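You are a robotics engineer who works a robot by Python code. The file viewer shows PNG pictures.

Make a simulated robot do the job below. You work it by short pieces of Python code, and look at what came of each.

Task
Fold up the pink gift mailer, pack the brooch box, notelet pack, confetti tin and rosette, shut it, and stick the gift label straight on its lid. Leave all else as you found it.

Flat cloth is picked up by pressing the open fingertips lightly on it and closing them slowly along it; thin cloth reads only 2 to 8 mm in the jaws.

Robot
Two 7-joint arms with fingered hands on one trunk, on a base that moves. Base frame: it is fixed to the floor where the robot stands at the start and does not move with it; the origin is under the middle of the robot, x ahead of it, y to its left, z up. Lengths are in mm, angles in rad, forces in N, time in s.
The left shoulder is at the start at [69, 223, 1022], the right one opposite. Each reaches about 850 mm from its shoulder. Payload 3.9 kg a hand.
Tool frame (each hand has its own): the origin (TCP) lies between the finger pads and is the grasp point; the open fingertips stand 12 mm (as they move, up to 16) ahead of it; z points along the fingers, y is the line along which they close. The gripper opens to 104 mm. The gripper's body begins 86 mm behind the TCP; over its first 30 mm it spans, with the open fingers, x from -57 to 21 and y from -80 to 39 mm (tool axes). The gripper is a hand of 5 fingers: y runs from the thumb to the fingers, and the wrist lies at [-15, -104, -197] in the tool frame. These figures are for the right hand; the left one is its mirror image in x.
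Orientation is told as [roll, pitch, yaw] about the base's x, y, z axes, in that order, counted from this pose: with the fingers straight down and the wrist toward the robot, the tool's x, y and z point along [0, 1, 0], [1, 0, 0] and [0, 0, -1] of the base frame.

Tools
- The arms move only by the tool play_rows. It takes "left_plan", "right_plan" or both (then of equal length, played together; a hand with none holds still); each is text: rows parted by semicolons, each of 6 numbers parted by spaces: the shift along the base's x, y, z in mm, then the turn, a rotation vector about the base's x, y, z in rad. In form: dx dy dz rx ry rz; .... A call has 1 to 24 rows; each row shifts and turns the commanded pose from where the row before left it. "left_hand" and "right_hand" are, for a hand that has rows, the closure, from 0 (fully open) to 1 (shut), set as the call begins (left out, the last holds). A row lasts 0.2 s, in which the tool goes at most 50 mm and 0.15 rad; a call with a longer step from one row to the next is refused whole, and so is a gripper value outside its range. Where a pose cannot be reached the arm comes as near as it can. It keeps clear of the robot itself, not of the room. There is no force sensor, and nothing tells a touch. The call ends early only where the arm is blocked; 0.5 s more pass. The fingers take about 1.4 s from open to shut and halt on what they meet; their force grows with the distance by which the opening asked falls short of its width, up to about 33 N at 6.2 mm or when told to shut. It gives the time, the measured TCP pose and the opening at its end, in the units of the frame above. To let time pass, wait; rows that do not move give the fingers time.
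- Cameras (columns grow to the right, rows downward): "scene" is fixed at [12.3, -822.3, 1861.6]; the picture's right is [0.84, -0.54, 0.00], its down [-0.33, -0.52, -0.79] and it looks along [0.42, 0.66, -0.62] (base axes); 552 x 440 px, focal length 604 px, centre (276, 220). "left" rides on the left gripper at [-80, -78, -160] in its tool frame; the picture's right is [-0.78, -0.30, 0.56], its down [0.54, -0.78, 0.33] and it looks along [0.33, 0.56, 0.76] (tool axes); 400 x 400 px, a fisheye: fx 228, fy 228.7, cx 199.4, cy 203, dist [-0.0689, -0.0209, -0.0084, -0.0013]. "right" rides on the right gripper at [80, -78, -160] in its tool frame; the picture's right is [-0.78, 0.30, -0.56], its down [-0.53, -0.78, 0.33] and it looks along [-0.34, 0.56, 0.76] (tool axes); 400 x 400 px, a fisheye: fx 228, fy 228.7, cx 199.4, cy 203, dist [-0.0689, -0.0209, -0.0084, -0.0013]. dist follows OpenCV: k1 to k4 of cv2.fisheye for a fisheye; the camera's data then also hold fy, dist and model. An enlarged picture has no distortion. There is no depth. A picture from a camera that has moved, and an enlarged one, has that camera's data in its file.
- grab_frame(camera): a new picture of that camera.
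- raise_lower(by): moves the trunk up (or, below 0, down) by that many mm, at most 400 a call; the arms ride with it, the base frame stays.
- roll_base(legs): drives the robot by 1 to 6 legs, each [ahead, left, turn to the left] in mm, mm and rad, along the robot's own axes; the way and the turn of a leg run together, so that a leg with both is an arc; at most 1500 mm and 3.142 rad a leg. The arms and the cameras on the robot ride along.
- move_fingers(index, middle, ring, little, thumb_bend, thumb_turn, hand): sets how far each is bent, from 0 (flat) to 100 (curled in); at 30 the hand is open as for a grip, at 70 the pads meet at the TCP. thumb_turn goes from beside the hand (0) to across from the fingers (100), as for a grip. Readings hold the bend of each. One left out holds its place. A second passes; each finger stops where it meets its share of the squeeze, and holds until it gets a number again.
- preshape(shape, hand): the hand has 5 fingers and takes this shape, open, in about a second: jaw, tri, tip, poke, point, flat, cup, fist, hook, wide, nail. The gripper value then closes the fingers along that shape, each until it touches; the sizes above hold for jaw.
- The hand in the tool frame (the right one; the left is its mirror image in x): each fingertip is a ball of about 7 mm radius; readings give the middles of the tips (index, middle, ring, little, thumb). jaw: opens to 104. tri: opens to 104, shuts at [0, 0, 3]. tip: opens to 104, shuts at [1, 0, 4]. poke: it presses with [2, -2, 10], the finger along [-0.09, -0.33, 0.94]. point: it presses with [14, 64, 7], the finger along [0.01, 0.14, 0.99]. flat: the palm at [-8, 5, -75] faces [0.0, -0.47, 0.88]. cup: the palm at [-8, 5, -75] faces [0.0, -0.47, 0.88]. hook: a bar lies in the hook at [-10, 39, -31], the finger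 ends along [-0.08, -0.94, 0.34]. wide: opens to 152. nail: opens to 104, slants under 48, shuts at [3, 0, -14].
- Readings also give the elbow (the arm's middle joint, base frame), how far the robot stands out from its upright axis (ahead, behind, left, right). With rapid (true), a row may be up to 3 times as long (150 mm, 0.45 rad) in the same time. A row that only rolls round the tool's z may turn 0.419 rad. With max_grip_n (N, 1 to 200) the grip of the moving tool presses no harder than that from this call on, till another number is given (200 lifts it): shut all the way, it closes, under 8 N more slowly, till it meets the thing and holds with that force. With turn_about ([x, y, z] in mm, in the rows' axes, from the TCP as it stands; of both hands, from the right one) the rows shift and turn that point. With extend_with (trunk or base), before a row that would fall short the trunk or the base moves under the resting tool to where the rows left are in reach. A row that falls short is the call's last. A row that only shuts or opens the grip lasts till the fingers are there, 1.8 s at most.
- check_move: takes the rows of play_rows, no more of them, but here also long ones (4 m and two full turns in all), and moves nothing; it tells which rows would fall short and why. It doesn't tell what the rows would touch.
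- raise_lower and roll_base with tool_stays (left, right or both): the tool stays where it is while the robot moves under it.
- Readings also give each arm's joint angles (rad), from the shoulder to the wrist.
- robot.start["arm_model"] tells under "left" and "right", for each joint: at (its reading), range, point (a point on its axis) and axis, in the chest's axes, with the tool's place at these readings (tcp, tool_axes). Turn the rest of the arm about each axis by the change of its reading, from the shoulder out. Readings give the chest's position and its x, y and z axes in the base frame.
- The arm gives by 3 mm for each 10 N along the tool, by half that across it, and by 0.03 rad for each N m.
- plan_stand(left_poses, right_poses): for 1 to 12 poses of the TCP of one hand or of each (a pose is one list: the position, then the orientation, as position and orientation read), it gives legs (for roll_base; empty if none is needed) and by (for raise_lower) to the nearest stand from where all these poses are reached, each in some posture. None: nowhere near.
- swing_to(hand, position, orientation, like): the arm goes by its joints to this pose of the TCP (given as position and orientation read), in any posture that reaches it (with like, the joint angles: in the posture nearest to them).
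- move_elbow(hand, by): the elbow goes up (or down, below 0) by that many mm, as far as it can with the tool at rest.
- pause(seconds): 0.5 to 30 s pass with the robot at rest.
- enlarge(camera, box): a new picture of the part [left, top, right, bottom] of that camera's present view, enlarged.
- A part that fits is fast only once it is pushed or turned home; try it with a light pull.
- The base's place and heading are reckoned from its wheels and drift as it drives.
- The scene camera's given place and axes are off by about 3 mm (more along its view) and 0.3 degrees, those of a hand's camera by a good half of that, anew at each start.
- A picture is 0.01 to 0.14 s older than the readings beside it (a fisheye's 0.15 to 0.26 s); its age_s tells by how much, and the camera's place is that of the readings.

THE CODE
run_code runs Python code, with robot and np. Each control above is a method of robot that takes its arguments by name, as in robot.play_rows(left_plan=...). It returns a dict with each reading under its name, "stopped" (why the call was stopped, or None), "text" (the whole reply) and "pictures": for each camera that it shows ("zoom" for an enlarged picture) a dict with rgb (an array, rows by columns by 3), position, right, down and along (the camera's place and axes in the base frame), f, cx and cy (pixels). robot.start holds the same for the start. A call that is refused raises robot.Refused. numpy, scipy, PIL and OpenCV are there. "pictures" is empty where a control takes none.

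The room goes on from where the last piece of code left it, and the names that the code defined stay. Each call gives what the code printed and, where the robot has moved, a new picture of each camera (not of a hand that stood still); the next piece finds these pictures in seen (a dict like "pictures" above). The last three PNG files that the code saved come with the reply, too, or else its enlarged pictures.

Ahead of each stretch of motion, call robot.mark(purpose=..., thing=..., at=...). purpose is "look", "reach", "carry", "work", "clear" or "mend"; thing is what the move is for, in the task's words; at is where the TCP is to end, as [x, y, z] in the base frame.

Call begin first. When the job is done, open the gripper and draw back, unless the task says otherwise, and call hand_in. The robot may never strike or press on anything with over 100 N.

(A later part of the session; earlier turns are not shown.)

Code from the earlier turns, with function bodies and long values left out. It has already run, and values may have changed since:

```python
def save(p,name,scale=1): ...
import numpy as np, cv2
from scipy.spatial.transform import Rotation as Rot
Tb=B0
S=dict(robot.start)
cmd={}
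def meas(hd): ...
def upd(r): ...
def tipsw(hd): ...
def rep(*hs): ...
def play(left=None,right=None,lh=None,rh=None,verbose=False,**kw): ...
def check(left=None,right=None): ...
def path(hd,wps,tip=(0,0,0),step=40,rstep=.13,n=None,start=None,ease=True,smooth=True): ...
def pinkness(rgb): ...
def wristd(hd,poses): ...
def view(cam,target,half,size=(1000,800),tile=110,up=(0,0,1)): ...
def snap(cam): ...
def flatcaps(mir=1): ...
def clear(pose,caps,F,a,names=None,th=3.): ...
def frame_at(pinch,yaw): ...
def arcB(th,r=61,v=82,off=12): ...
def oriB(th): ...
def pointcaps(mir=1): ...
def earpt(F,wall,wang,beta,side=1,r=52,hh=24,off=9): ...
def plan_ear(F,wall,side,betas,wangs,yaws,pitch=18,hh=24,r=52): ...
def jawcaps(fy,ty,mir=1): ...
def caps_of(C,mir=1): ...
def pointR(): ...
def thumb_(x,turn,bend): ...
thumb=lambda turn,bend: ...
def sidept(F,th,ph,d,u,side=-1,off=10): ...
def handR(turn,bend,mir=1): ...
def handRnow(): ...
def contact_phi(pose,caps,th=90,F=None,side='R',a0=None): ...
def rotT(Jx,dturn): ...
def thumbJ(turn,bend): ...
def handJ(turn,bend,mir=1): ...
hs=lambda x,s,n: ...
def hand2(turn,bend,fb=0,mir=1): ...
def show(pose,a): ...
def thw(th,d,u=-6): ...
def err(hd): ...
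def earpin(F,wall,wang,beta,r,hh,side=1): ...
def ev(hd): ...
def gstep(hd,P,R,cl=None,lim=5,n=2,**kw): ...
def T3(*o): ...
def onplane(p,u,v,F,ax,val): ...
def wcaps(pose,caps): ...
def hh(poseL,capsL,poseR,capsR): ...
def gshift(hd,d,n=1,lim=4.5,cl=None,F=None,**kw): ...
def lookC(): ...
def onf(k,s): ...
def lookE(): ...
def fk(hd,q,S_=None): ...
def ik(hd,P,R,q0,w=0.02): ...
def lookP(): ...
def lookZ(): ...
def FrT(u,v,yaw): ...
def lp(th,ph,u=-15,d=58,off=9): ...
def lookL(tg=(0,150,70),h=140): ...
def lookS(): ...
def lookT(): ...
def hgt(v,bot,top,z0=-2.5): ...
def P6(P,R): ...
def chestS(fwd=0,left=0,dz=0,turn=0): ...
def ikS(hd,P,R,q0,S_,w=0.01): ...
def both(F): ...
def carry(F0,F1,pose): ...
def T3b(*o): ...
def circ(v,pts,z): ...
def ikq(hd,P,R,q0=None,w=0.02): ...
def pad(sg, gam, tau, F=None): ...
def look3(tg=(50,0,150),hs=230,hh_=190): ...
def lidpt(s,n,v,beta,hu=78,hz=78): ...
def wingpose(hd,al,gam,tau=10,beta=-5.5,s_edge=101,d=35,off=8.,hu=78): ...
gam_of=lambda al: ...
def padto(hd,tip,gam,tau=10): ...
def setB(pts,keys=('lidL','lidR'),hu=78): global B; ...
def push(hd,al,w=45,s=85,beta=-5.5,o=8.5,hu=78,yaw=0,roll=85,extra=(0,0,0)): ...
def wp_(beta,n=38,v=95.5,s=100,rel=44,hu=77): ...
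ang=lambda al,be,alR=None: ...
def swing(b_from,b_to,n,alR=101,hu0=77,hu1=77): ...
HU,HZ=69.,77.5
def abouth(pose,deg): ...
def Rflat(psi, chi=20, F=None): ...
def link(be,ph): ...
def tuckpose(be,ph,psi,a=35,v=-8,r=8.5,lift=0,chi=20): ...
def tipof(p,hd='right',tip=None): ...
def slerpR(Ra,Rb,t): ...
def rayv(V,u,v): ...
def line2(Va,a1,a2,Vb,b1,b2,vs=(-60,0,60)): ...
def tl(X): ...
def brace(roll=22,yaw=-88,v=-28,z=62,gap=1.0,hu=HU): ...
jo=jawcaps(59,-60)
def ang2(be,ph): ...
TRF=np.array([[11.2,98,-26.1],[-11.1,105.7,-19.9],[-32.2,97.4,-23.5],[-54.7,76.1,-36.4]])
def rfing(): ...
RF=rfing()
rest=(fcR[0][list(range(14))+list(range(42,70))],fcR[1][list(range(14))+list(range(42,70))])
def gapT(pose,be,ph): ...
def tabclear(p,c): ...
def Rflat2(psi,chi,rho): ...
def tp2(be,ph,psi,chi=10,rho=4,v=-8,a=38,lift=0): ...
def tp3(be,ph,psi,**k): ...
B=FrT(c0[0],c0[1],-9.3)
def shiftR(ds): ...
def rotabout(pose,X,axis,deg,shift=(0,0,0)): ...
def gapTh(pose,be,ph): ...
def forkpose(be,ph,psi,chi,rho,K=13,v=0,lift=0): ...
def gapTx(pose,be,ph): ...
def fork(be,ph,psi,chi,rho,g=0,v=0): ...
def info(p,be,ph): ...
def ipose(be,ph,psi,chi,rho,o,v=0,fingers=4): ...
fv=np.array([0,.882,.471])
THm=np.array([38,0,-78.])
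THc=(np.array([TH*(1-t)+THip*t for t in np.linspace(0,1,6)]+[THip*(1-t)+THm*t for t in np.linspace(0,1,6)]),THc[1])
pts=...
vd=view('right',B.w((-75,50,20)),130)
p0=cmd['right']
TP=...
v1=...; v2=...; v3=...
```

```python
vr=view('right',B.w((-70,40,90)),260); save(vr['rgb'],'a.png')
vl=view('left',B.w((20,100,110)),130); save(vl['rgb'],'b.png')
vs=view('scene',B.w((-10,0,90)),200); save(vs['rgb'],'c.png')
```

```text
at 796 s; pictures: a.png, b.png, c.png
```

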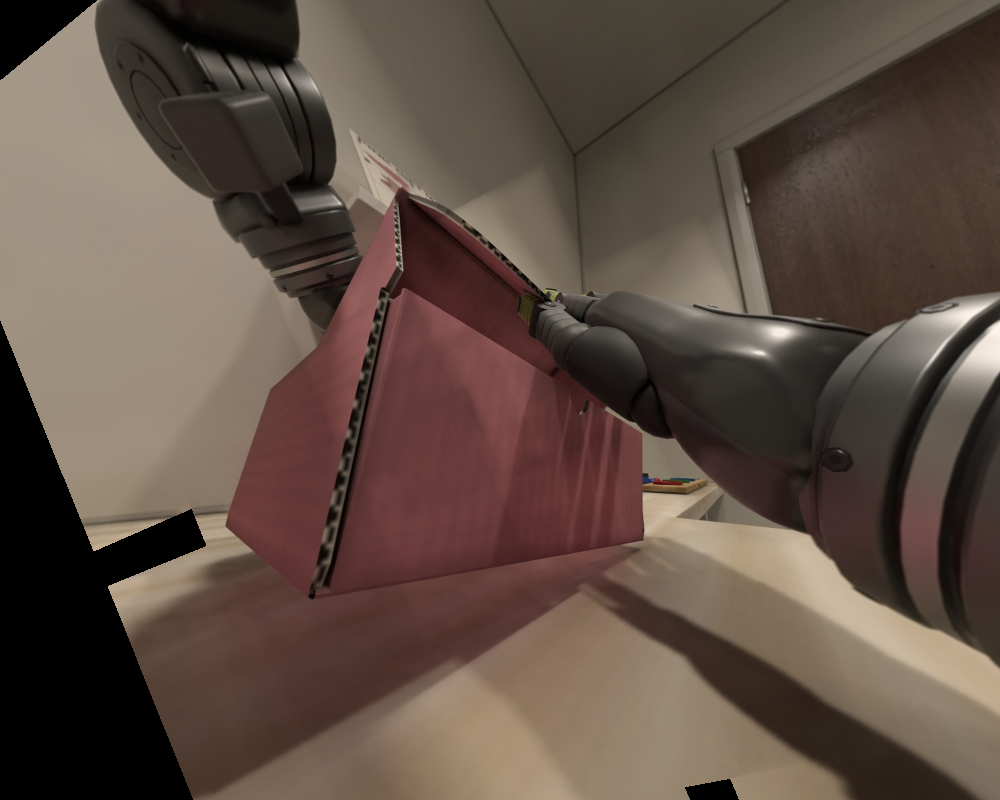

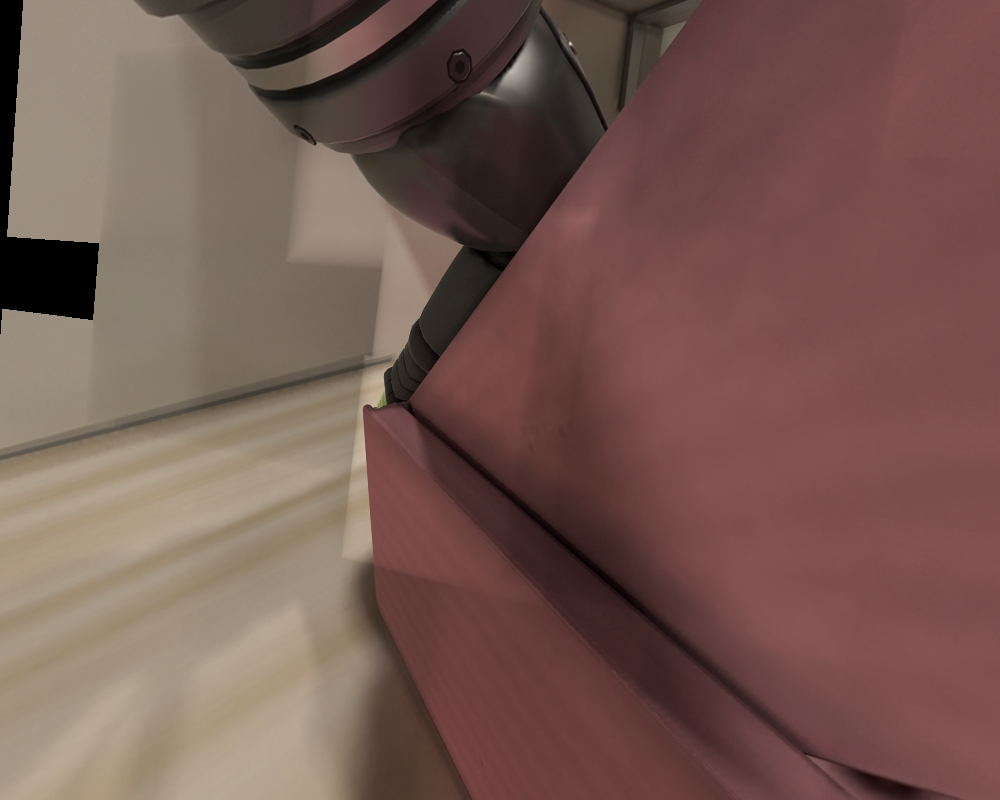

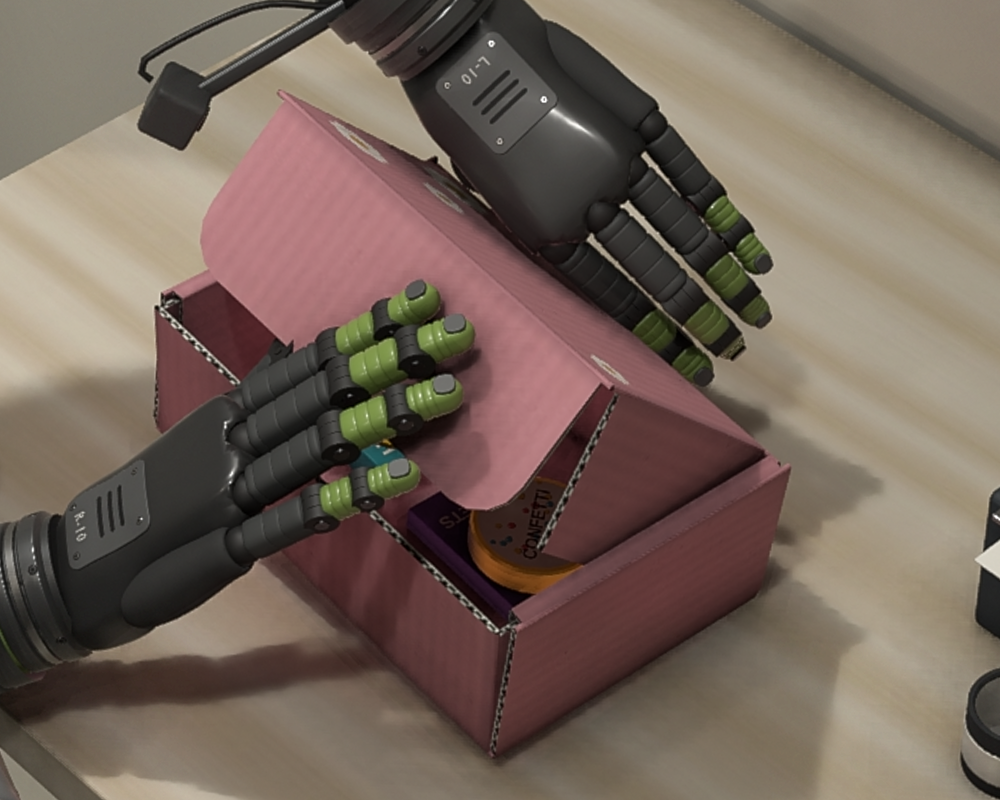

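```python
pts=dict(
lidL=T3((vs,281,91),(vr,402,188)),
fL=T3((vs,159,306),(vr,405,289)),
sLf=T3((vs,162,294),(vr,385,289)),
bL=T3((vs,436,157),(vr,271,387),(vl,366,406)),
botFL=T3((vs,160,432),(vr,312,598)),
botBL=T3((vr,226,525),(vl,378,606)),
fR=T3((vs,502,631),(vr,642,432)),
botFR=T3((vs,495,756),(vr,644,540)),
wL=T3((vr,401,272),(v2,864,639)),
)
for k,v in pts.items(): print(k,v)
print('bR',onplane(vs,790,467,B,2,75),'bottom BR',onplane(vs,757,591,B,2,-2.5))
print(line2(vs,(216,278),(455,500),vr,(470,229),(540,292)))
print('crease',line2(vs,(290,100),(600,384),vr,(406,198),(520,291),vs=(-90,0,90)))
```

```text
lidL (array([-50.5,  93. , 203.1]), array([0.2, 0.2]))
fL (array([-104.5,  106.6,  108.2]), array([0., 0.]))
sLf (array([-100.2,  111.2,  108.8]), array([0.3, 0.3]))
bL (array([ 43.8, 130.1, 104.3]), array([0.8, 0.8, 0.5]))
botFL (array([-102.4,  119.5,   28.8]), array([1.1, 1.1]))
botBL (array([ 41.1, 139.1,  25.5]), array([0.2, 0.2]))
fR (array([ -78.2, -102.7,   83.7]), array([1.4, 1.4]))
botFR (array([-75.4, -93.5,   3.7]), array([1., 1.]))
wL (array([-80.5, 100. , 130.7]), array([0.1, 0.1]))
bR [ 73.3 -83.2  75. ] bottom BR [ 69.5 -72.6  -2.5]
[array([-82.2, -60. , 134.9]), array([-89.6,   0. , 140.8]), array([-96.9,  60. , 146.7])]
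crease [array([-29.8, -90. , 181.1]), array([-39.2,   0. , 190.6]), array([-48.7,  90. , 200.2])]
at 796 s; pictures: none, as the robot has not moved
```

```python
a_=np.array([-0.112,0.988,0.103]); a_/=np.linalg.norm(a_); Ec=np.array([-38.8,-4,190.2]); t_=np.array([-89.6,0,140.8])-Ec; t_-=a_*(a_@t_); t_/=np.linalg.norm(t_)
def tframe(F,E,t,a):
    n=np.cross(a,t); return F.w(E),F.R@np.stack([t,a,np.cross(t,a)],1)
Tn=tframe(B,Ec,t_,a_); Pm,Rm=meas('right')
Prel,Rrel=Tn[1].T@(Pm-Tn[0]),Tn[1].T@Rm
print('tips in tuck frame (d,v,-n)',((tipsw('right')-Tn[0])@Tn[1]).round(1).tolist())
print('PIP',((Pm+RF[0][[13,34,55]]@Rm.T-Tn[0])@Tn[1]).round(1).tolist())
# level box frame: right bottom edge stays
e=np.array([69.5,-74.5])-np.array([-75.4,-93.5]); yaw=np.degrees(np.arctan2(e[1],e[0])); print(yaw)
yaw=7.0; mid=np.array([-3,-84.])+106*np.array([-np.sin(np.radians(yaw)),np.cos(np.radians(yaw))])
c0=Tb.l(B.w((mid[0],mid[1],0))); Bold=B; Bn=FrT(c0[0],c0[1],-9.3+yaw); print(c0,-9.3+yaw,'L tips',Bn.l(tipsw('left')).round(1).tolist())
print('L index axis at z=80',Bn.l(meas('left')[0]+meas('left')[1]@np.array([[-6,59,3],[-6,60,-16],[-6,60,-35]]).T[:,1]).round(1))
def gripT(F,be,ph,du=0,hu=69):
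    b,g=np.radians(be),np.radians(be+ph); E=np.array([hu+du-139.5*np.sin(b),0,HZ+139.5*np.cos(b)]); t=np.array([-np.sin(g),0,np.cos(g)])
    O,Q=tframe(F,E,t,np.array([0,1.,0])); return O+Q@Prel,Q@Rrel
for be,ph,du in ((43,91,0),(43,85,0),(43,80,0),(43,80,12),(45,78,12),(45,75,12),(47,75,12),(43,75,12)):
    p=gripT(Bn,be,ph,du); print(be,ph,du,tabclear(p,rest),wristd('right',[p]),Bold.l(p[0]).round(0))
print(tabclear(meas('right'),rest),Bold.l(Pm).round(0))
```

```text
tips in tuck frame (d,v,-n) [[23.5, -14.2, -6.6], [23.9, -38.9, -12.5], [40.7, -53.5, -18.0], [73.1, -62.7, -24.8], [55.0, 23.9, 8.2]]
PIP [[63.5, 4.8, -13.2], [64.9, -15.4, -20.2], [79.0, -29.9, -24.8]]
7.4702846483581915
[ 48.1 -12.2   1. ] -2.3000000000000007 L tips [[95.1, -39.3, 63.1], [110.5, -41.0, 70.8], [122.3, -43.5, 83.0], [123.9, -41.7, 106.9], [124.0, 77.5, 67.3]]
L index axis at z=80 [ 85.5 -37.2  78. ]
43 91 0 -8 [578] [-64.  -8.  65.]
43 85 0 18 [554] [-76.  -9.  68.]
43 80 0 39 [535] [-85. -10.  72.]
43 80 12 34 [540] [-73.  -9.  72.]
45 78 12 32 [541] [-77.  -9.  69.]
45 75 12 45 [529] [-82. -10.  71.]
47 75 12 34 [538] [-82. -10.  66.]
43 75 12 54 [521] [-83. -10.  76.]
3 [-60. -17.  74.]
at 796 s; pictures: none, as the robot has not moved
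```

```python
c0=Tb.l(Bn.w((10,0,0))); B=FrT(c0[0],c0[1],-2.3); HU=69.
for be,ph in ((44,83),(43,80),(42,80),(42,76)):
    p=gripT(B,be,ph,-1)
    print((be,ph),'tab',tabclear(p,rest),'T',(link(be,ph)[0]+72*link(be,ph)[1]).round(0),'index',B.l(p[0]+p[1]@TRF[0]).round(0),'thumb',[B.l(p[0]+p[1]@np.array(x)).round(0).tolist() for x in ([41,56.9,-46.5],[56.9,47.7,-43.7],[73,25,-40],[82.6,-8.4,-34.2])],'cam',B.l(p[0]+p[1]@[80,-78,-160]).round(0),'wrist',B.l(p[0]+p[1]@[-15,-104,-197]).round(0))
    print('   L',clear(meas('left'),jo,B,ang2(be,ph),names=('lid','tuck','wL')))
f_=B.R.T@p[1]@fv; print('f',f_.round(2),'x',(B.R.T@p[1][:,0]).round(2))
```

```text
(44, 83) tab 18 T [-85.   0. 135.] index [-51. -16. 168.] thumb [[-64.0, 27.0, 135.0], [-56.0, 40.0, 125.0], [-52.0, 55.0, 102.0], [-53.0, 66.0, 68.0]] cam [-175.  139.   48.] wrist [-263.   82.   41.]
   L {'lid': (-4, 2), 'tuck': (10, 13), 'wL': (3, 13), 'table': 58}
(43, 80) tab 35 T [-87.   0. 140.] index [-50. -16. 171.] thumb [[-65.0, 27.0, 140.0], [-58.0, 40.0, 129.0], [-56.0, 55.0, 106.0], [-59.0, 66.0, 72.0]] cam [-182.  139.   61.] wrist [-271.   82.   59.]
   L {'lid': (-4, 2), 'tuck': (11, 13), 'wL': (3, 13), 'table': 58}
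(42, 80) tab 40 T [-85.   0. 143.] index [-48. -16. 173.] thumb [[-64.0, 27.0, 142.0], [-57.0, 40.0, 131.0], [-55.0, 55.0, 108.0], [-59.0, 66.0, 74.0]] cam [-183.  139.   65.] wrist [-271.   82.   65.]
   L {'lid': (-4, 2), 'tuck': (11, 13), 'wL': (3, 13), 'table': 58}
(42, 76) tab 56 T [-88.   0. 147.] index [-49. -16. 175.] thumb [[-67.0, 27.0, 145.0], [-61.0, 40.0, 133.0], [-60.0, 55.0, 110.0], [-66.0, 66.0, 77.0]] cam [-190.  139.   76.] wrist [-278.   82.   83.]
   L {'lid': (-4, 2), 'tuck': (12, 13), 'wL': (3, 13), 'table': 58}
f [ 0.8 -0.4  0.6] x [ 0.5  0.8 -0.1]
at 796 s; pictures: none, as the robot has not moved
```

```python
from scipy.optimize import least_squares
pL=gripT(B,43,78,-1)
sol=least_squares(lambda x:Rot.from_matrix(Rflat2(*x)@pL[1].T).as_rotvec(),[35,-25,10]); print(sol.x.round(1))
TH=np.array([38.5,58,-48]); THip=TH+np.array([6,-21,-11.5])
THc=(np.array([TH*(1-t)+THip*t for t in np.linspace(0,1,6)]+[THip*(1-t)+THm*t for t in np.linspace(0,1,6)]),THc[1])
print(*info(pL,43,78)); E,t,n=link(43,78); Kp=B.l(pL[0]+pL[1]@RF[0][13]); ps=np.radians(sol.x[0]); print(Kp,(Kp-E-72*t)@[np.cos(ps),0,np.sin(ps)])
seq=[(43.5,76,36,-29,21,-9,0),(44.5,72,35,-24,24,-11,-1),(46,67,34,-17,23,-14,-3),(48,63,33,-10,20,-17,-5),(49,60,32.5,-3,15,-19,-6),(50,58,32,4,10,-20,-7),(50,58,32,9,6,-20,-7)]
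TP2=[]
for be,ph,psi,chi,rho,o,v in seq:
    p=ipose(be,ph,psi,chi,rho,o,v=v); TP2.append(p); print((be,ph),B.l(p[0]+p[1]@TRF[0]).round(0),*info(p,be,ph))
```

```text
[ 29.7 -24.3  22. ]
thumb (0.8, 0, 16.7) fing [(-2.0, 0), (5.4, 0), (10.9, 0), (16.8, 0)] tip d [25, 25, 42, 73] tipgap [-2.0, 5.0, 11.0, 17.0] tab 44 [531]
[-88.4   4.8 158.1] 7.297534790468365
(43.5, 76) [-68. -23. 164.] thumb (2.5, 0, 4.1) fing [(0.0, 0), (6.6, 0), (8.9, 0), (23.1, 0)] tip d [43, 46, 65, 98] tipgap [0.0, 7.0, 9.0, 23.0] tab 17 [561]
(44.5, 72) [-71. -22. 164.] thumb (5.2, 0, 0.5) fing [(0.0, 0), (7.9, 10), (11.2, 0), (22.6, 0)] tip d [44, 45, 63, 95] tipgap [0.0, 8.0, 11.0, 23.0] tab 22 [545]
(46, 67) [-76. -19. 164.] thumb (6.1, 0, 0.0) fing [(0.0, 0), (8.1, 0), (11.4, 0), (19.8, 0)] tip d [45, 44, 60, 91] tipgap [0.0, 8.0, 11.0, 20.0] tab 24 [515]
(48, 63) [-82. -15. 161.] thumb (8.3, 0, 0.0) fing [(0.0, 0), (7.4, 0), (10.5, 0), (16.3, 0)] tip d [47, 43, 57, 86] tipgap [0.0, 7.0, 11.0, 16.0] tab 40 [484]
(49, 60) [-85. -10. 160.] thumb (11.9, 0, 0.0) fing [(0.0, 0), (6.0, 0), (8.1, 0), (10.3, 0)] tip d [49, 42, 53, 79] tipgap [0.0, 6.0, 8.0, 10.0] tab 62 [457]
(50, 58) [-88.  -5. 159.] thumb (15.8, 0, 0.0) fing [(0.0, 0), (4.6, 0), (5.7, 0), (5.5, 0)] tip d [50, 40, 48, 72] tipgap [0.0, 5.0, 6.0, 6.0] tab 69 [436]
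(50, 58) [-89.  -0. 159.] thumb (18.2, 0, 0.0) fing [(0.0, 0), (3.4, 0), (3.7, 0), (2.6, 0)] tip d [51, 38, 44, 65] tipgap [0.0, 3.0, 4.0, 3.0] tab 69 [427]
at 796 s; pictures: none, as the robot has not moved
```

```python
pL=gripT(B,43,79,-1.5); pLc=(pL[0]-np.array([0,0,0.5]),pL[1])
PR=path('right',[(tipof(pLc,tip=TRF[0]),pLc[1])],tip=TRF[0],n=7)
PLl=path('left',[(cmd['left'][0]+B.R@np.array([0,18,1.]),cmd['left'][1])],n=3)
print([tabclear(p,rest) for p in PR])
robot.mark(purpose='mend',thing='pink gift mailer',at=PR[-1][0].round().tolist())
if 'every row' in check(right=PR,left=PLl)['text']:
    r=play(right=PR,left=PLl)
    print(S['clock'],S['right_bend'],S['right_fingertips'])
    rep('left','right'); print(B.l(tipsw('right')).round(1),B.l(tipsw('left')).round(1))
    vr=view('right',B.w((-70,40,90)),220); save(vr['rgb'],'a.png')
    vl=view('left',B.w((0,100,120)),110); save(vl['rgb'],'b.png')
    vs=view('scene',B.w((-10,0,90)),200); save(vs['rgb'],'c.png')
```

```text
[7, 13, 19, 25, 30, 36, 39]
every row is in reach
left fingertips at the last pose, as now bent (base frame): [[602.0, 142.0, 847.0], [617.0, 143.0, 854.0], [629.0, 143.0, 866.0], [631.0, 145.0, 891.0], [604.0, 262.0, 851.0]]
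right fingertips at the last pose, as now bent (base frame): [[468.0, 120.0, 956.0], [470.0, 95.0, 960.0], [456.0, 78.0, 956.0], [428.0, 62.0, 944.0], [441.0, 152.0, 926.0]]
797.5 [0.0, 0.0, 0.0, 0.0, 32.0, 0.0] [[12.2, 97.4, -26.8], [-11.1, 105.7, -19.9], [-32.2, 97.4, -23.5], [-55.4, 76.1, -37.3], [35.5, 58.6, -48.0]]
left TCP(T) [160.7  19.3  70.1] err [-0.6  3.2  0.3] rot mrad [0.3 1.4 2.3] gap 98.7 q [1.48, 0.19, -2.16, 0.84, -0.22, 0.52, 0.95] elbow [-144.4  274.6  386. ]
    tips(T) [[142.0, -38.0, 65.2], [157.3, -40.3, 72.9], [169.0, -43.4, 85.1], [170.6, -41.6, 109.0], [176.1, 77.4, 69.2]] bend [29.0, 30.0, 30.0, 30.0, 34.0, 97.0]
right TCP(T) [-18.4 -34.   73.7] err [ 0.4 -1.7  0.5] rot mrad [ 2.3 -9.8 -1. ] gap 96.1 q [0.4, -0.03, -1.25, 1.25, 1.75, 1.78, -1.52] elbow [-335.3 -189.7  130.3]
    tips(T) [[6.3, -26.9, 172.2], [1.4, -51.2, 178.6], [-16.3, -65.2, 174.2], [-47.7, -73.0, 162.4], [-11.0, 10.7, 144.1]] bend [0.0, 0.0, 0.0, 0.0, 32.0, 0.0]
[[ -51.2  -16.3  171.2]
 [ -55.1  -40.9  177.6]
 [ -72.2  -55.5  173.2]
 [-103.2  -64.6  161.4]
 [ -70.    20.5  143.1]] [[ 84.9 -22.   64.2]
 [100.3 -23.7  71.9]
 [112.1 -26.3  84.1]
 [113.6 -24.5 108. ]
 [114.3  94.6  68.2]]
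at 798 s; pictures: scene, right, left, a.png, b.png, c.png
```

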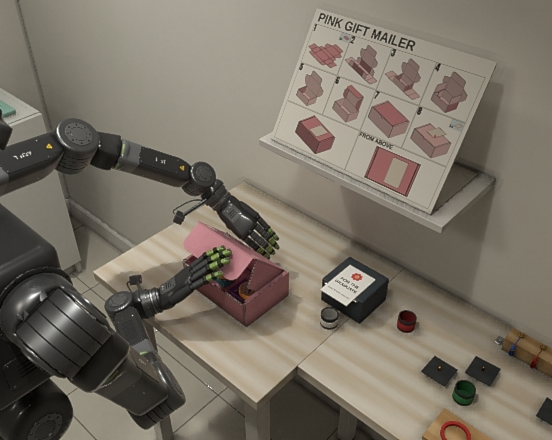

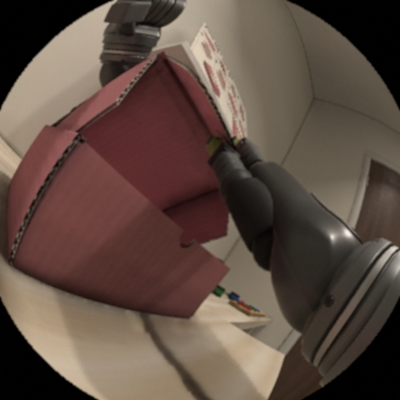

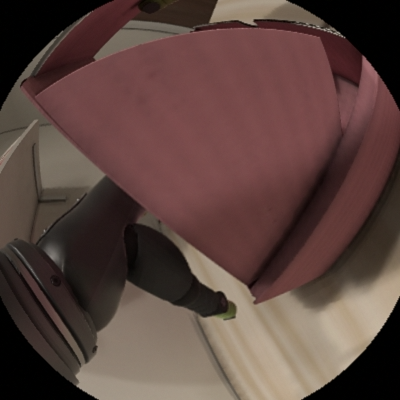

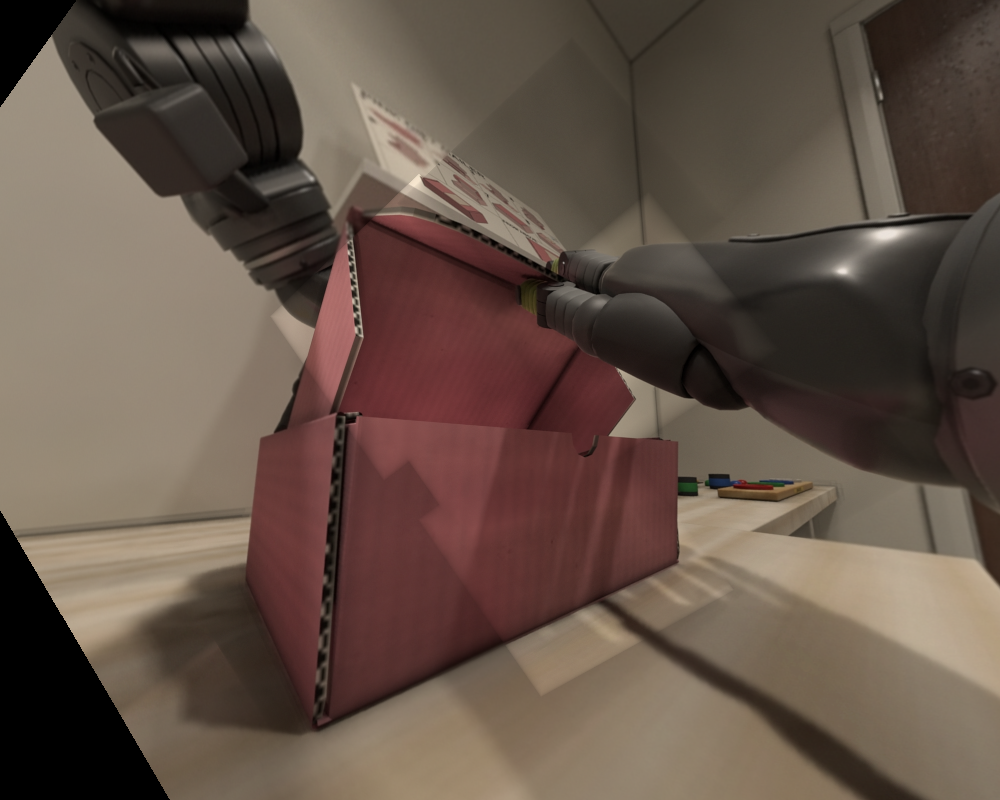

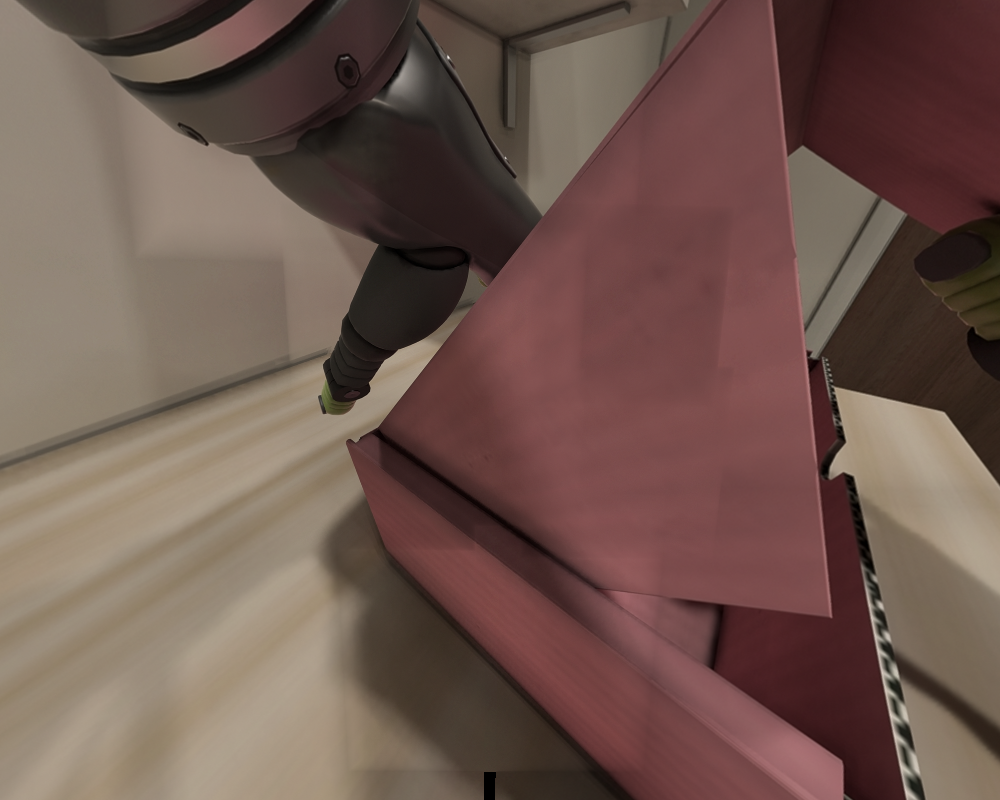

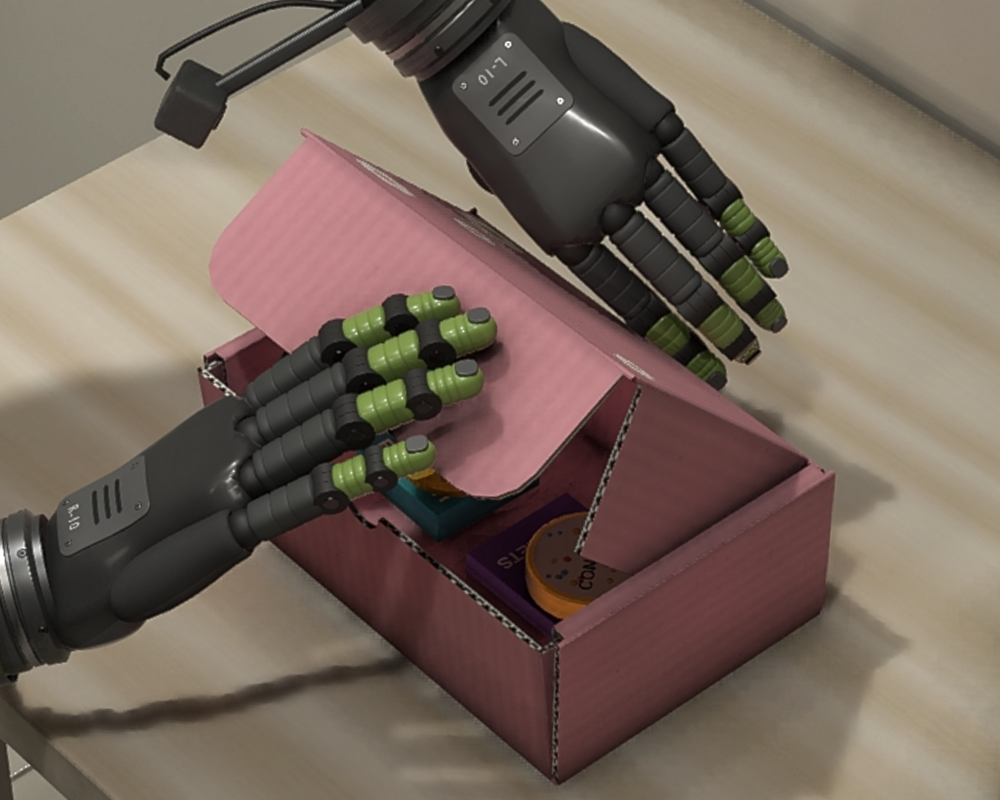

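```python
pts=dict(
lidL=T3((vs,303,130),(vr,353,209)),
bL=T3((vs,474,208),(vr,261,438),(vl,347,441)),
sLf=T3((vs,205,357),(vr,338,413),(vl,843,795)),
fR=T3((vs,544,651),(vr,678,442),(vl,826,359)),
botFR=T3((vs,557,783),(vr,679,563)),
notchR=T3((vs,384,520),(vr,597,436)),
notchL=T3((vr,573,433),(vl,851,475)),
wR=T3((vs,578,552),(vr,635,399)),
wL=T3((vr,360,336),(vl,831,617)),
)
for k,v in pts.items(): print(k,v)
print('bR',onplane(vs,834,474,B,2,78))
print(line2(vs,(222,300),(462,490),vr,(470,227),(545,268)))
print('crease',line2(vs,(312,139),(622,375),vr,(364,218),(520,283),vs=(-90,0,90)))
```

```text
lidL (array([-30.9,  96.5, 179.1]), array([0.2, 0.2]))
bL (array([ 68.5, 111.4,  77.4]), array([0.4, 0.4, 0.4]))
sLf (array([-75.7, 106.7,  78. ]), array([2.3, 1.1, 2.8]))
fR (array([ -80.4, -108.5,   76.8]), array([2.1, 1.4, 0.9]))
botFR (array([ -73.5, -109.6,   -1.6]), array([2., 2.]))
notchR (array([-81.1, -14.3,  76.7]), array([1., 1.]))
notchL (array([-83.5,   7.3,  76.1]), array([0.3, 0.3]))
wR (array([ -56.2, -100.9,  109. ]), array([1.1, 1.1]))
wL (array([-60. ,  98.6, 108. ]), array([0.5, 0.5]))
bR [  72.2 -108.    78. ]
[array([-91. , -60. , 144.5]), array([-92.6,   0. , 144.5]), array([-94.2,  60. , 144.4])]
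crease [array([-31. , -90. , 180.9]), array([-30.7,  -0. , 179.1]), array([-30.3,  90. , 177.3])]
at 798 s; pictures: none, as the robot has not moved
```

```python
c0=Tb.l(B.w((-1.5,0,0))); B=FrT(c0[0],c0[1],-1.4)
pm=meas('right'); sol=least_squares(lambda x:Rot.from_matrix(Rflat2(*x)@pm[1].T).as_rotvec(),[35,-25,10]); print(sol.x.round(1))
print(*info(pm,43.5,76)); E,t,n=link(43.5,76); Kp=B.l(pm[0]+pm[1]@RF[0][13]); ps=np.radians(sol.x[0]); print(Kp,(Kp-E-72*t)@[np.cos(ps),0,np.sin(ps)])
seq=[(43.5,75,31,-25,27,10,4),(44.5,72,31,-22,29,7,3),(46.5,67,31,-16,28,1,1),(48.5,62,31,-9,24,-6,-1),(50,58,31,-2,19,-12,-3),(51,56,31,4,14,-16,-5),(51,56,31,9,9,-19,-7),(51,56,31,11,6,-20,-8)]
TP2=[]
for be,ph,psi,chi,rho,o,v in seq:
    p=ipose(be,ph,psi,chi,rho,o,v=v); TP2.append(p); print((be,ph),B.l(p[0]+p[1]@TRF[0]).round(0),*info(p,be,ph))
print([round(Rot.from_matrix(b[1]@a[1].T).magnitude(),3) for a,b in zip([cmd['right']]+TP2[:-1],TP2)])
```

```text
[ 30.9 -25.2  22.4]
thumb (3.4, 0, 19.5) fing [(-2.7, 0), (4.8, 0), (9.5, 0), (13.8, 0)] tip d [23, 24, 41, 74] tipgap [-3.0, 5.0, 10.0, 14.0] tab 38 [536]
[-87.2   4.3 156.9] 9.135092614914594
(43.5, 75) [-51. -17. 176.] thumb (3.3, 0, 20.5) fing [(0.0, 16), (8.6, 16), (16.0, 0), (20.4, 0)] tip d [23, 24, 41, 73] tipgap [1.0, 10.0, 16.0, 20.0] tab 35 [539]
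(44.5, 72) [-55. -17. 174.] thumb (4.9, 0, 16.6) fing [(0.0, 15), (9.0, 16), (17.1, 11), (21.8, 0)] tip d [25, 25, 42, 74] tipgap [1.0, 11.0, 17.0, 22.0] tab 29 [530]
(46.5, 67) [-62. -15. 169.] thumb (6.0, 0, 8.6) fing [(-0.0, 0), (8.9, 15), (15.8, 0), (20.0, 0)] tip d [30, 28, 43, 74] tipgap [-0.0, 10.0, 16.0, 20.0] tab 26 [507]
(48.5, 62) [-72. -12. 164.] thumb (4.3, 0, 0.0) fing [(0.0, 0), (8.9, 0), (13.8, 0), (17.3, 0)] tip d [36, 31, 45, 74] tipgap [0.0, 9.0, 14.0, 17.0] tab 40 [477]
(50, 58) [-80.  -8. 161.] thumb (7.1, 0, 0.0) fing [(0.0, 0), (7.5, 0), (11.2, 0), (13.6, 0)] tip d [42, 34, 45, 72] tipgap [0.0, 7.0, 11.0, 14.0] tab 62 [450]
(51, 56) [-86.  -4. 159.] thumb (12.2, 0, 0.0) fing [(0.0, 0), (6.0, 0), (8.6, 0), (10.0, 0)] tip d [46, 36, 44, 69] tipgap [0.0, 6.0, 9.0, 10.0] tab 74 [431]
(51, 56) [-89.  -1. 158.] thumb (17.2, 0, 0.0) fing [(0.0, 0), (4.5, 0), (5.8, 0), (6.0, 0)] tip d [50, 37, 44, 65] tipgap [0.0, 4.0, 6.0, 6.0] tab 75 [419]
(51, 56) [-91.   0. 158.] thumb (19.2, 0, 0.0) fing [(0.0, 0), (3.6, 0), (4.0, 0), (3.2, 0)] tip d [51, 38, 43, 63] tipgap [0.0, 4.0, 4.0, 3.0] tab 73 [417]
[0.079, 0.063, 0.106, 0.141, 0.15, 0.136, 0.123, 0.063]
at 798 s; pictures: none, as the robot has not moved
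```

```python
TP2=[(p[0]-np.array([0,0,dz]),p[1]) for p,dz in zip(TP2,(3,3,3,3,2.5,2,2,2))]
PR=path('right',[(tipof(p,tip=TRF[0]),p[1]) for p in TP2],tip=TRF[0],step=12,rstep=.125)
print(len(PR))
robot.mark(purpose='work',thing='tuck flap of the pink gift mailer',at=PR[-1][0].round().tolist())
if 'every row' in check(right=PR)['text']:
    r=play(right=PR)
    print(S['clock'],S['right_bend'],S['right_fingertips'])
    rep('left','right'); print(B.l(tipsw('right')).round(1),B.l(tipsw('left')).round(1))
    vr=view('right',B.w((-70,0,110)),150); save(vr['rgb'],'a.png')
    vl=view('left',B.w((-40,60,130)),110); save(vl['rgb'],'b.png')
    vs=view('scene',B.w((-10,0,90)),200); save(vs['rgb'],'c.png')
```

```text
8
every row is in reach
right fingertips at the last pose, as now bent (base frame): [[423.0, 124.0, 938.0], [441.0, 107.0, 946.0], [441.0, 84.0, 945.0], [429.0, 53.0, 938.0], [381.0, 129.0, 913.0]]
800.5 [0.0, 0.0, 0.0, 0.0, 70.0, 0.0] [[11.7, 96.9, -26.6], [-11.1, 105.7, -19.9], [-32.2, 97.4, -23.5], [-55.4, 76.1, -37.3], [41.0, 56.5, -47.1]]
left TCP(T) [159.1  17.5  70.1] err [-2.1  1.5  0.3] rot mrad [2.3 0.9 1.3] gap 95.9 q [1.48, 0.2, -2.16, 0.85, -0.22, 0.52, 0.95] elbow [-144.4  274.6  386. ]
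    tips(T) [[141.0, -38.1, 64.7], [155.8, -42.1, 72.8], [167.4, -45.2, 85.0], [169.0, -43.5, 108.9], [174.6, 75.6, 69.4]] bend [32.0, 30.0, 30.0, 30.0, 34.0, 97.0]
right TCP(T) [-61.3 -42.8  64.9] err [ 0.2 -1.2  1.4] rot mrad [-1.8  4.5 -3.4] gap 0.0 q [0.38, 0.5, -1.43, 1.83, 1.87, 1.27, -1.55] elbow [-351.3 -359.5  156.4]
    tips(T) [[-34.4, -10.9, 157.0], [-22.2, -31.6, 165.1], [-27.8, -53.8, 164.1], [-48.6, -80.5, 158.0], [-75.3, 10.1, 128.9]] bend [0.0, 0.0, 0.0, 0.0, 70.0, 0.0]
[[ -90.9   -0.6  156. ]
 [ -78.2  -21.   164.1]
 [ -83.3  -43.4  163.1]
 [-103.5  -70.5  157. ]
 [-132.4   19.4  127.9]] [[ 85.  -23.5  63.7]
 [ 99.9 -27.1  71.8]
 [111.6 -29.9  84. ]
 [113.2 -28.2 107.9]
 [115.9  91.   68.4]]
at 820 s; pictures: scene, right, a.png, b.png, c.png
```

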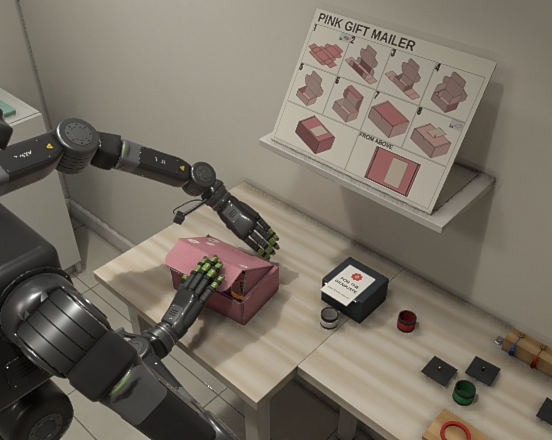

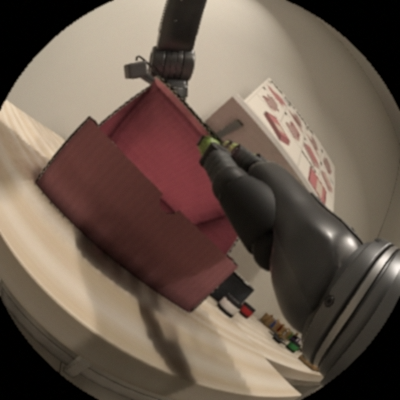

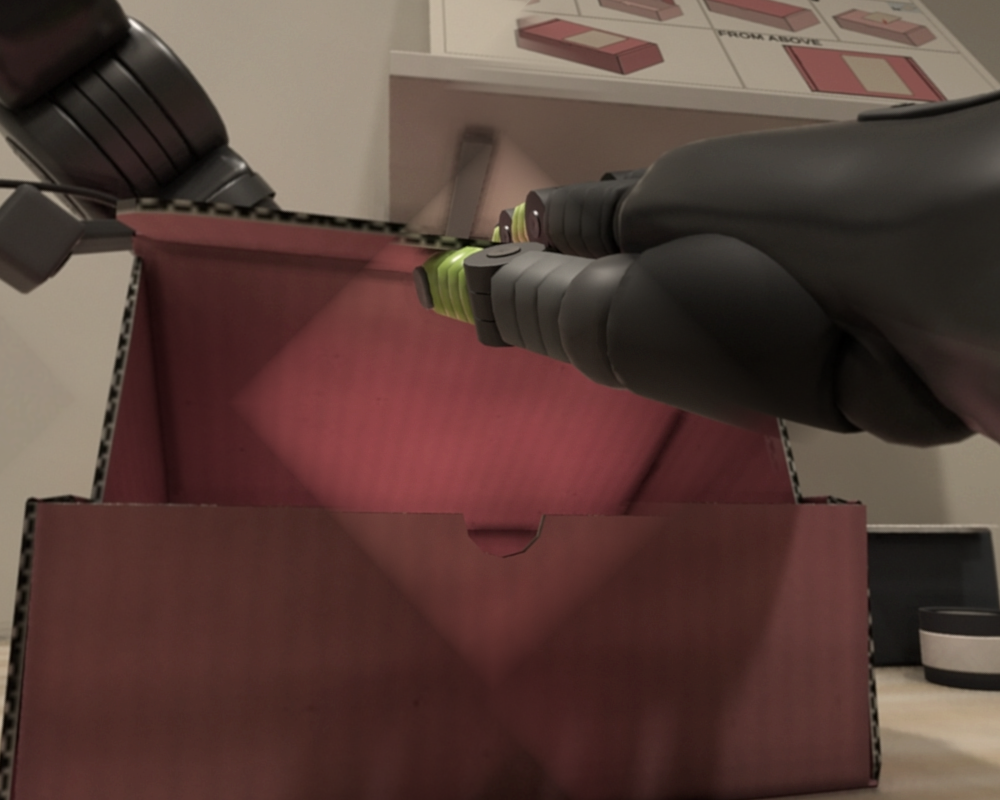

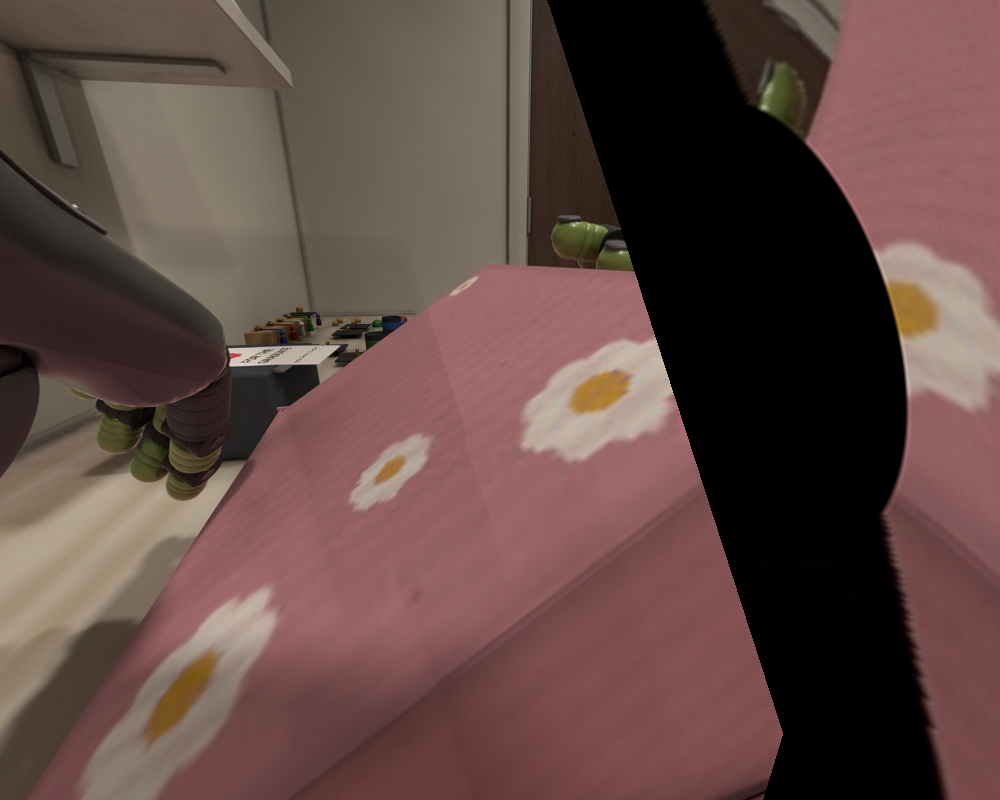

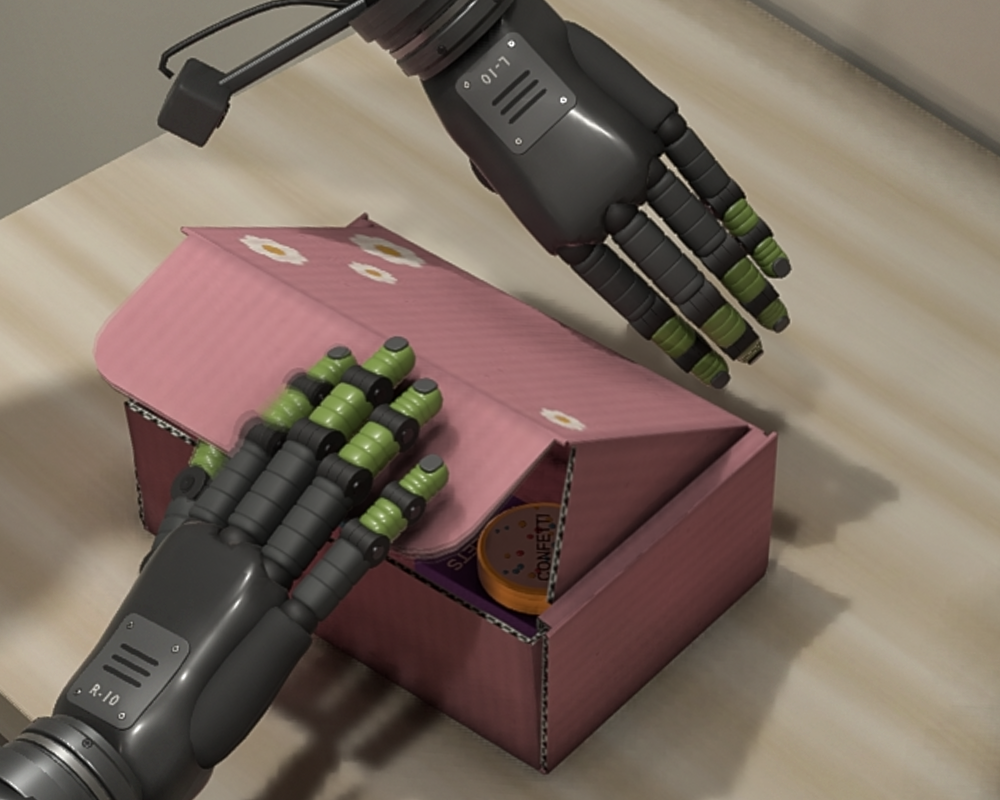

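```python
vr=view('right',B.w((-90,0,110)),150); save(vr['rgb'],'a.png')
vl=view('left',B.w((20,30,100)),160); save(vl['rgb'],'b.png')
vs=view('scene',B.w((-30,0,90)),200); save(vs['rgb'],'c.png')
rr=robot.grab_frame(camera='scene'); print(rr['text'][:900])
```

```text
taken
at 849 s; pictures: a.png, b.png, c.png
```

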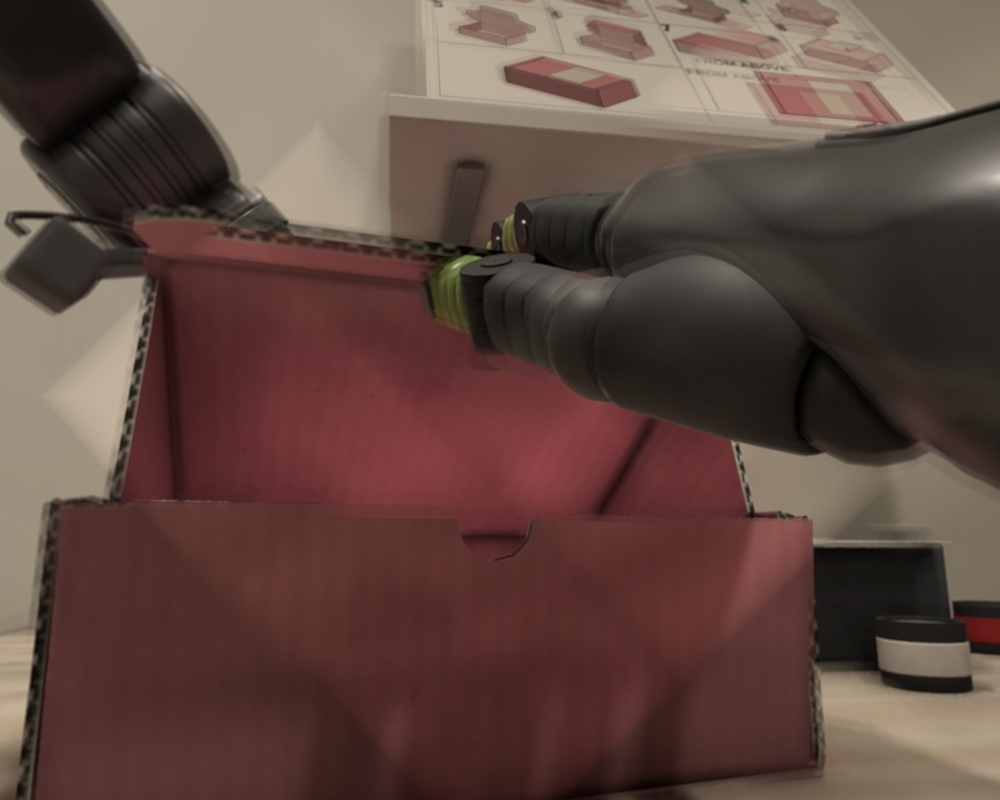

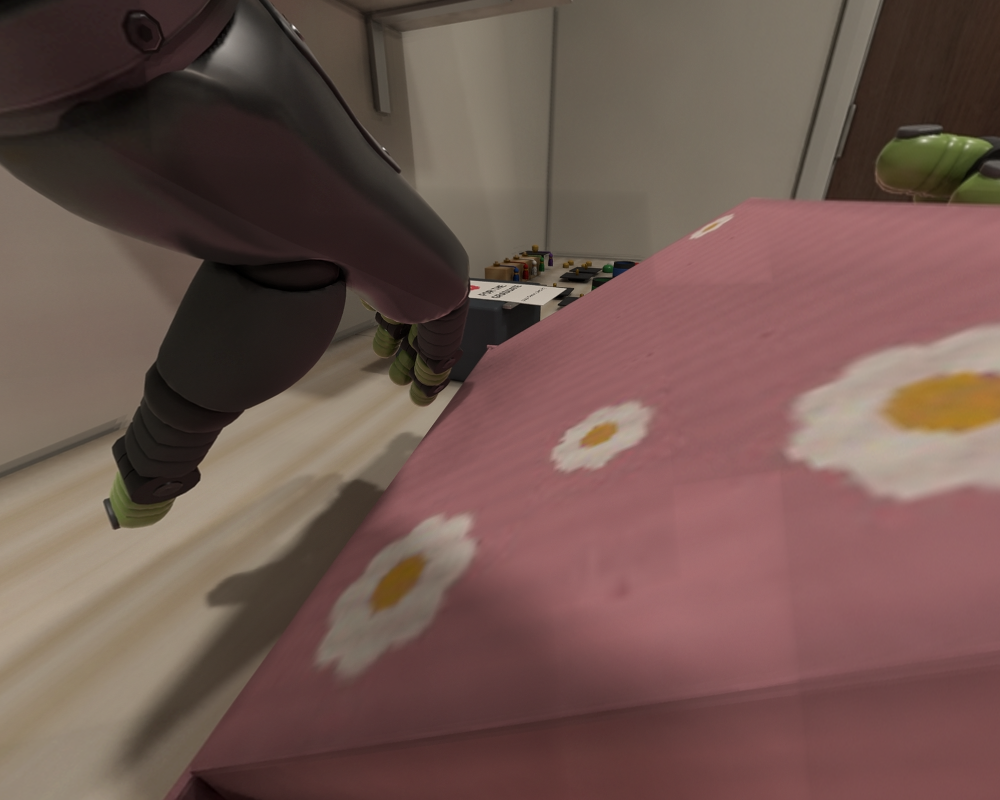

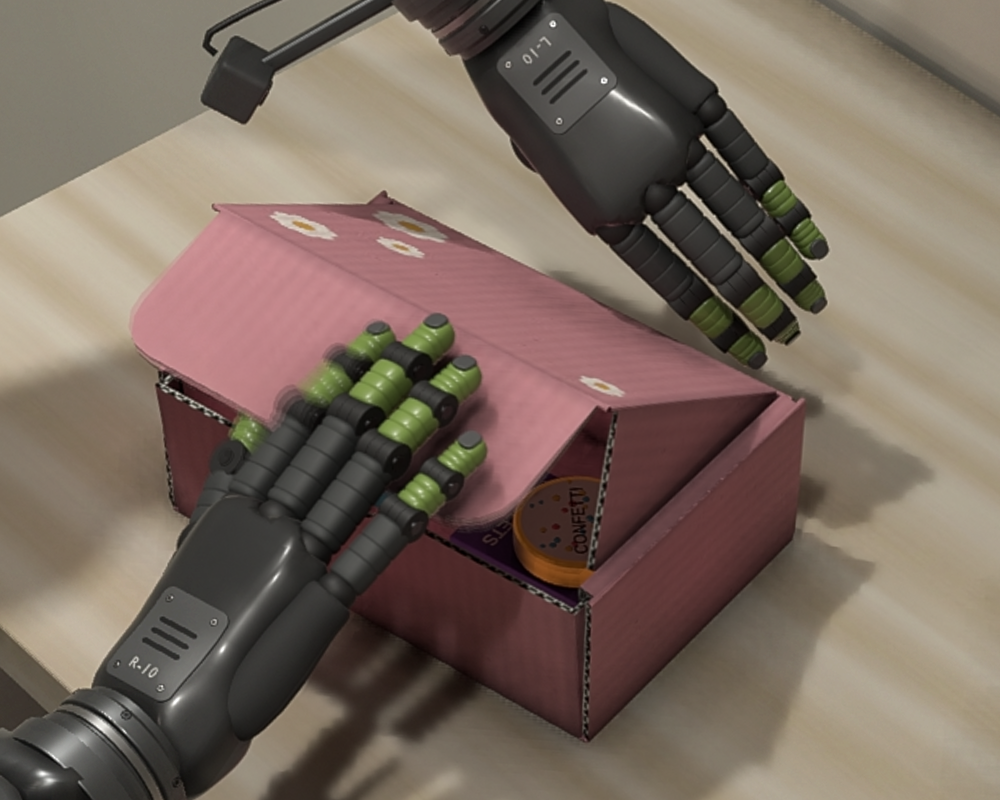

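```python
bR=onplane(vs,804,401,B,2,77); bL=onplane(vs,384,191,B,2,77); print('bR',bR,'bL',bL)
print('bot',onplane(vs,587,741,B,2,-2.5),onplane(vs,793,537,B,2,-2.5),onplane(vs,175,510,B,2,-2.5))
for k,v in dict(lidL=T3((vs,215,206),(vr,146,253)),lidR=T3((vs,609,410),(vl,750,199)),fR=T3((vs,576,609),(vr,812,519)),fL=T3((vs,160,386),(vr,60,505))).items(): print(k,v)
print(line2(vs,(143,358),(440,512),vr,(170,211),(420,243)))
upd(robot.pause(seconds=0.5)); print(S['clock'],S['right_bend'],S['right_fingertips'],B.l(tipsw('right')).round(1))
```

```text
bR [ 73.2 -68.5  77. ] bL [ 25.9 145.2  77. ]
bot [-67.2 -98.5  -2.5] [ 74.4 -67.1  -2.5] [-115.5  112.4   -2.5]
lidL (array([-87.7, 106.3, 152.9]), array([1., 1.]))
lidR (array([-46.5, -84.9, 156.5]), array([1.7, 1.7]))
fR (array([ -76.8, -101.8,   77.5]), array([3., 3.]))
fL (array([-121.6,  106.3,   76.6]), array([0.1, 0.1]))
[array([-122.3,  -60. ,  137.9]), array([-136.4,   -0. ,  137. ]), array([-150.4,   60. ,  136. ])]
851.5 [0.0, 0.0, 0.0, 0.0, 70.0, 0.0] [[12.2, 96.4, -25.2], [-11.1, 105.7, -19.9], [-32.2, 97.4, -23.5], [-55.4, 76.1, -37.3], [37.7, 57.4, -48.0]] [[ -90.    -0.2  154.5]
 [ -78.2  -21.   163.8]
 [ -83.2  -43.3  162.8]
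 [-103.4  -70.5  156.7]
 [-132.2   16.3  129.2]]
at 852 s; pictures: scene
```

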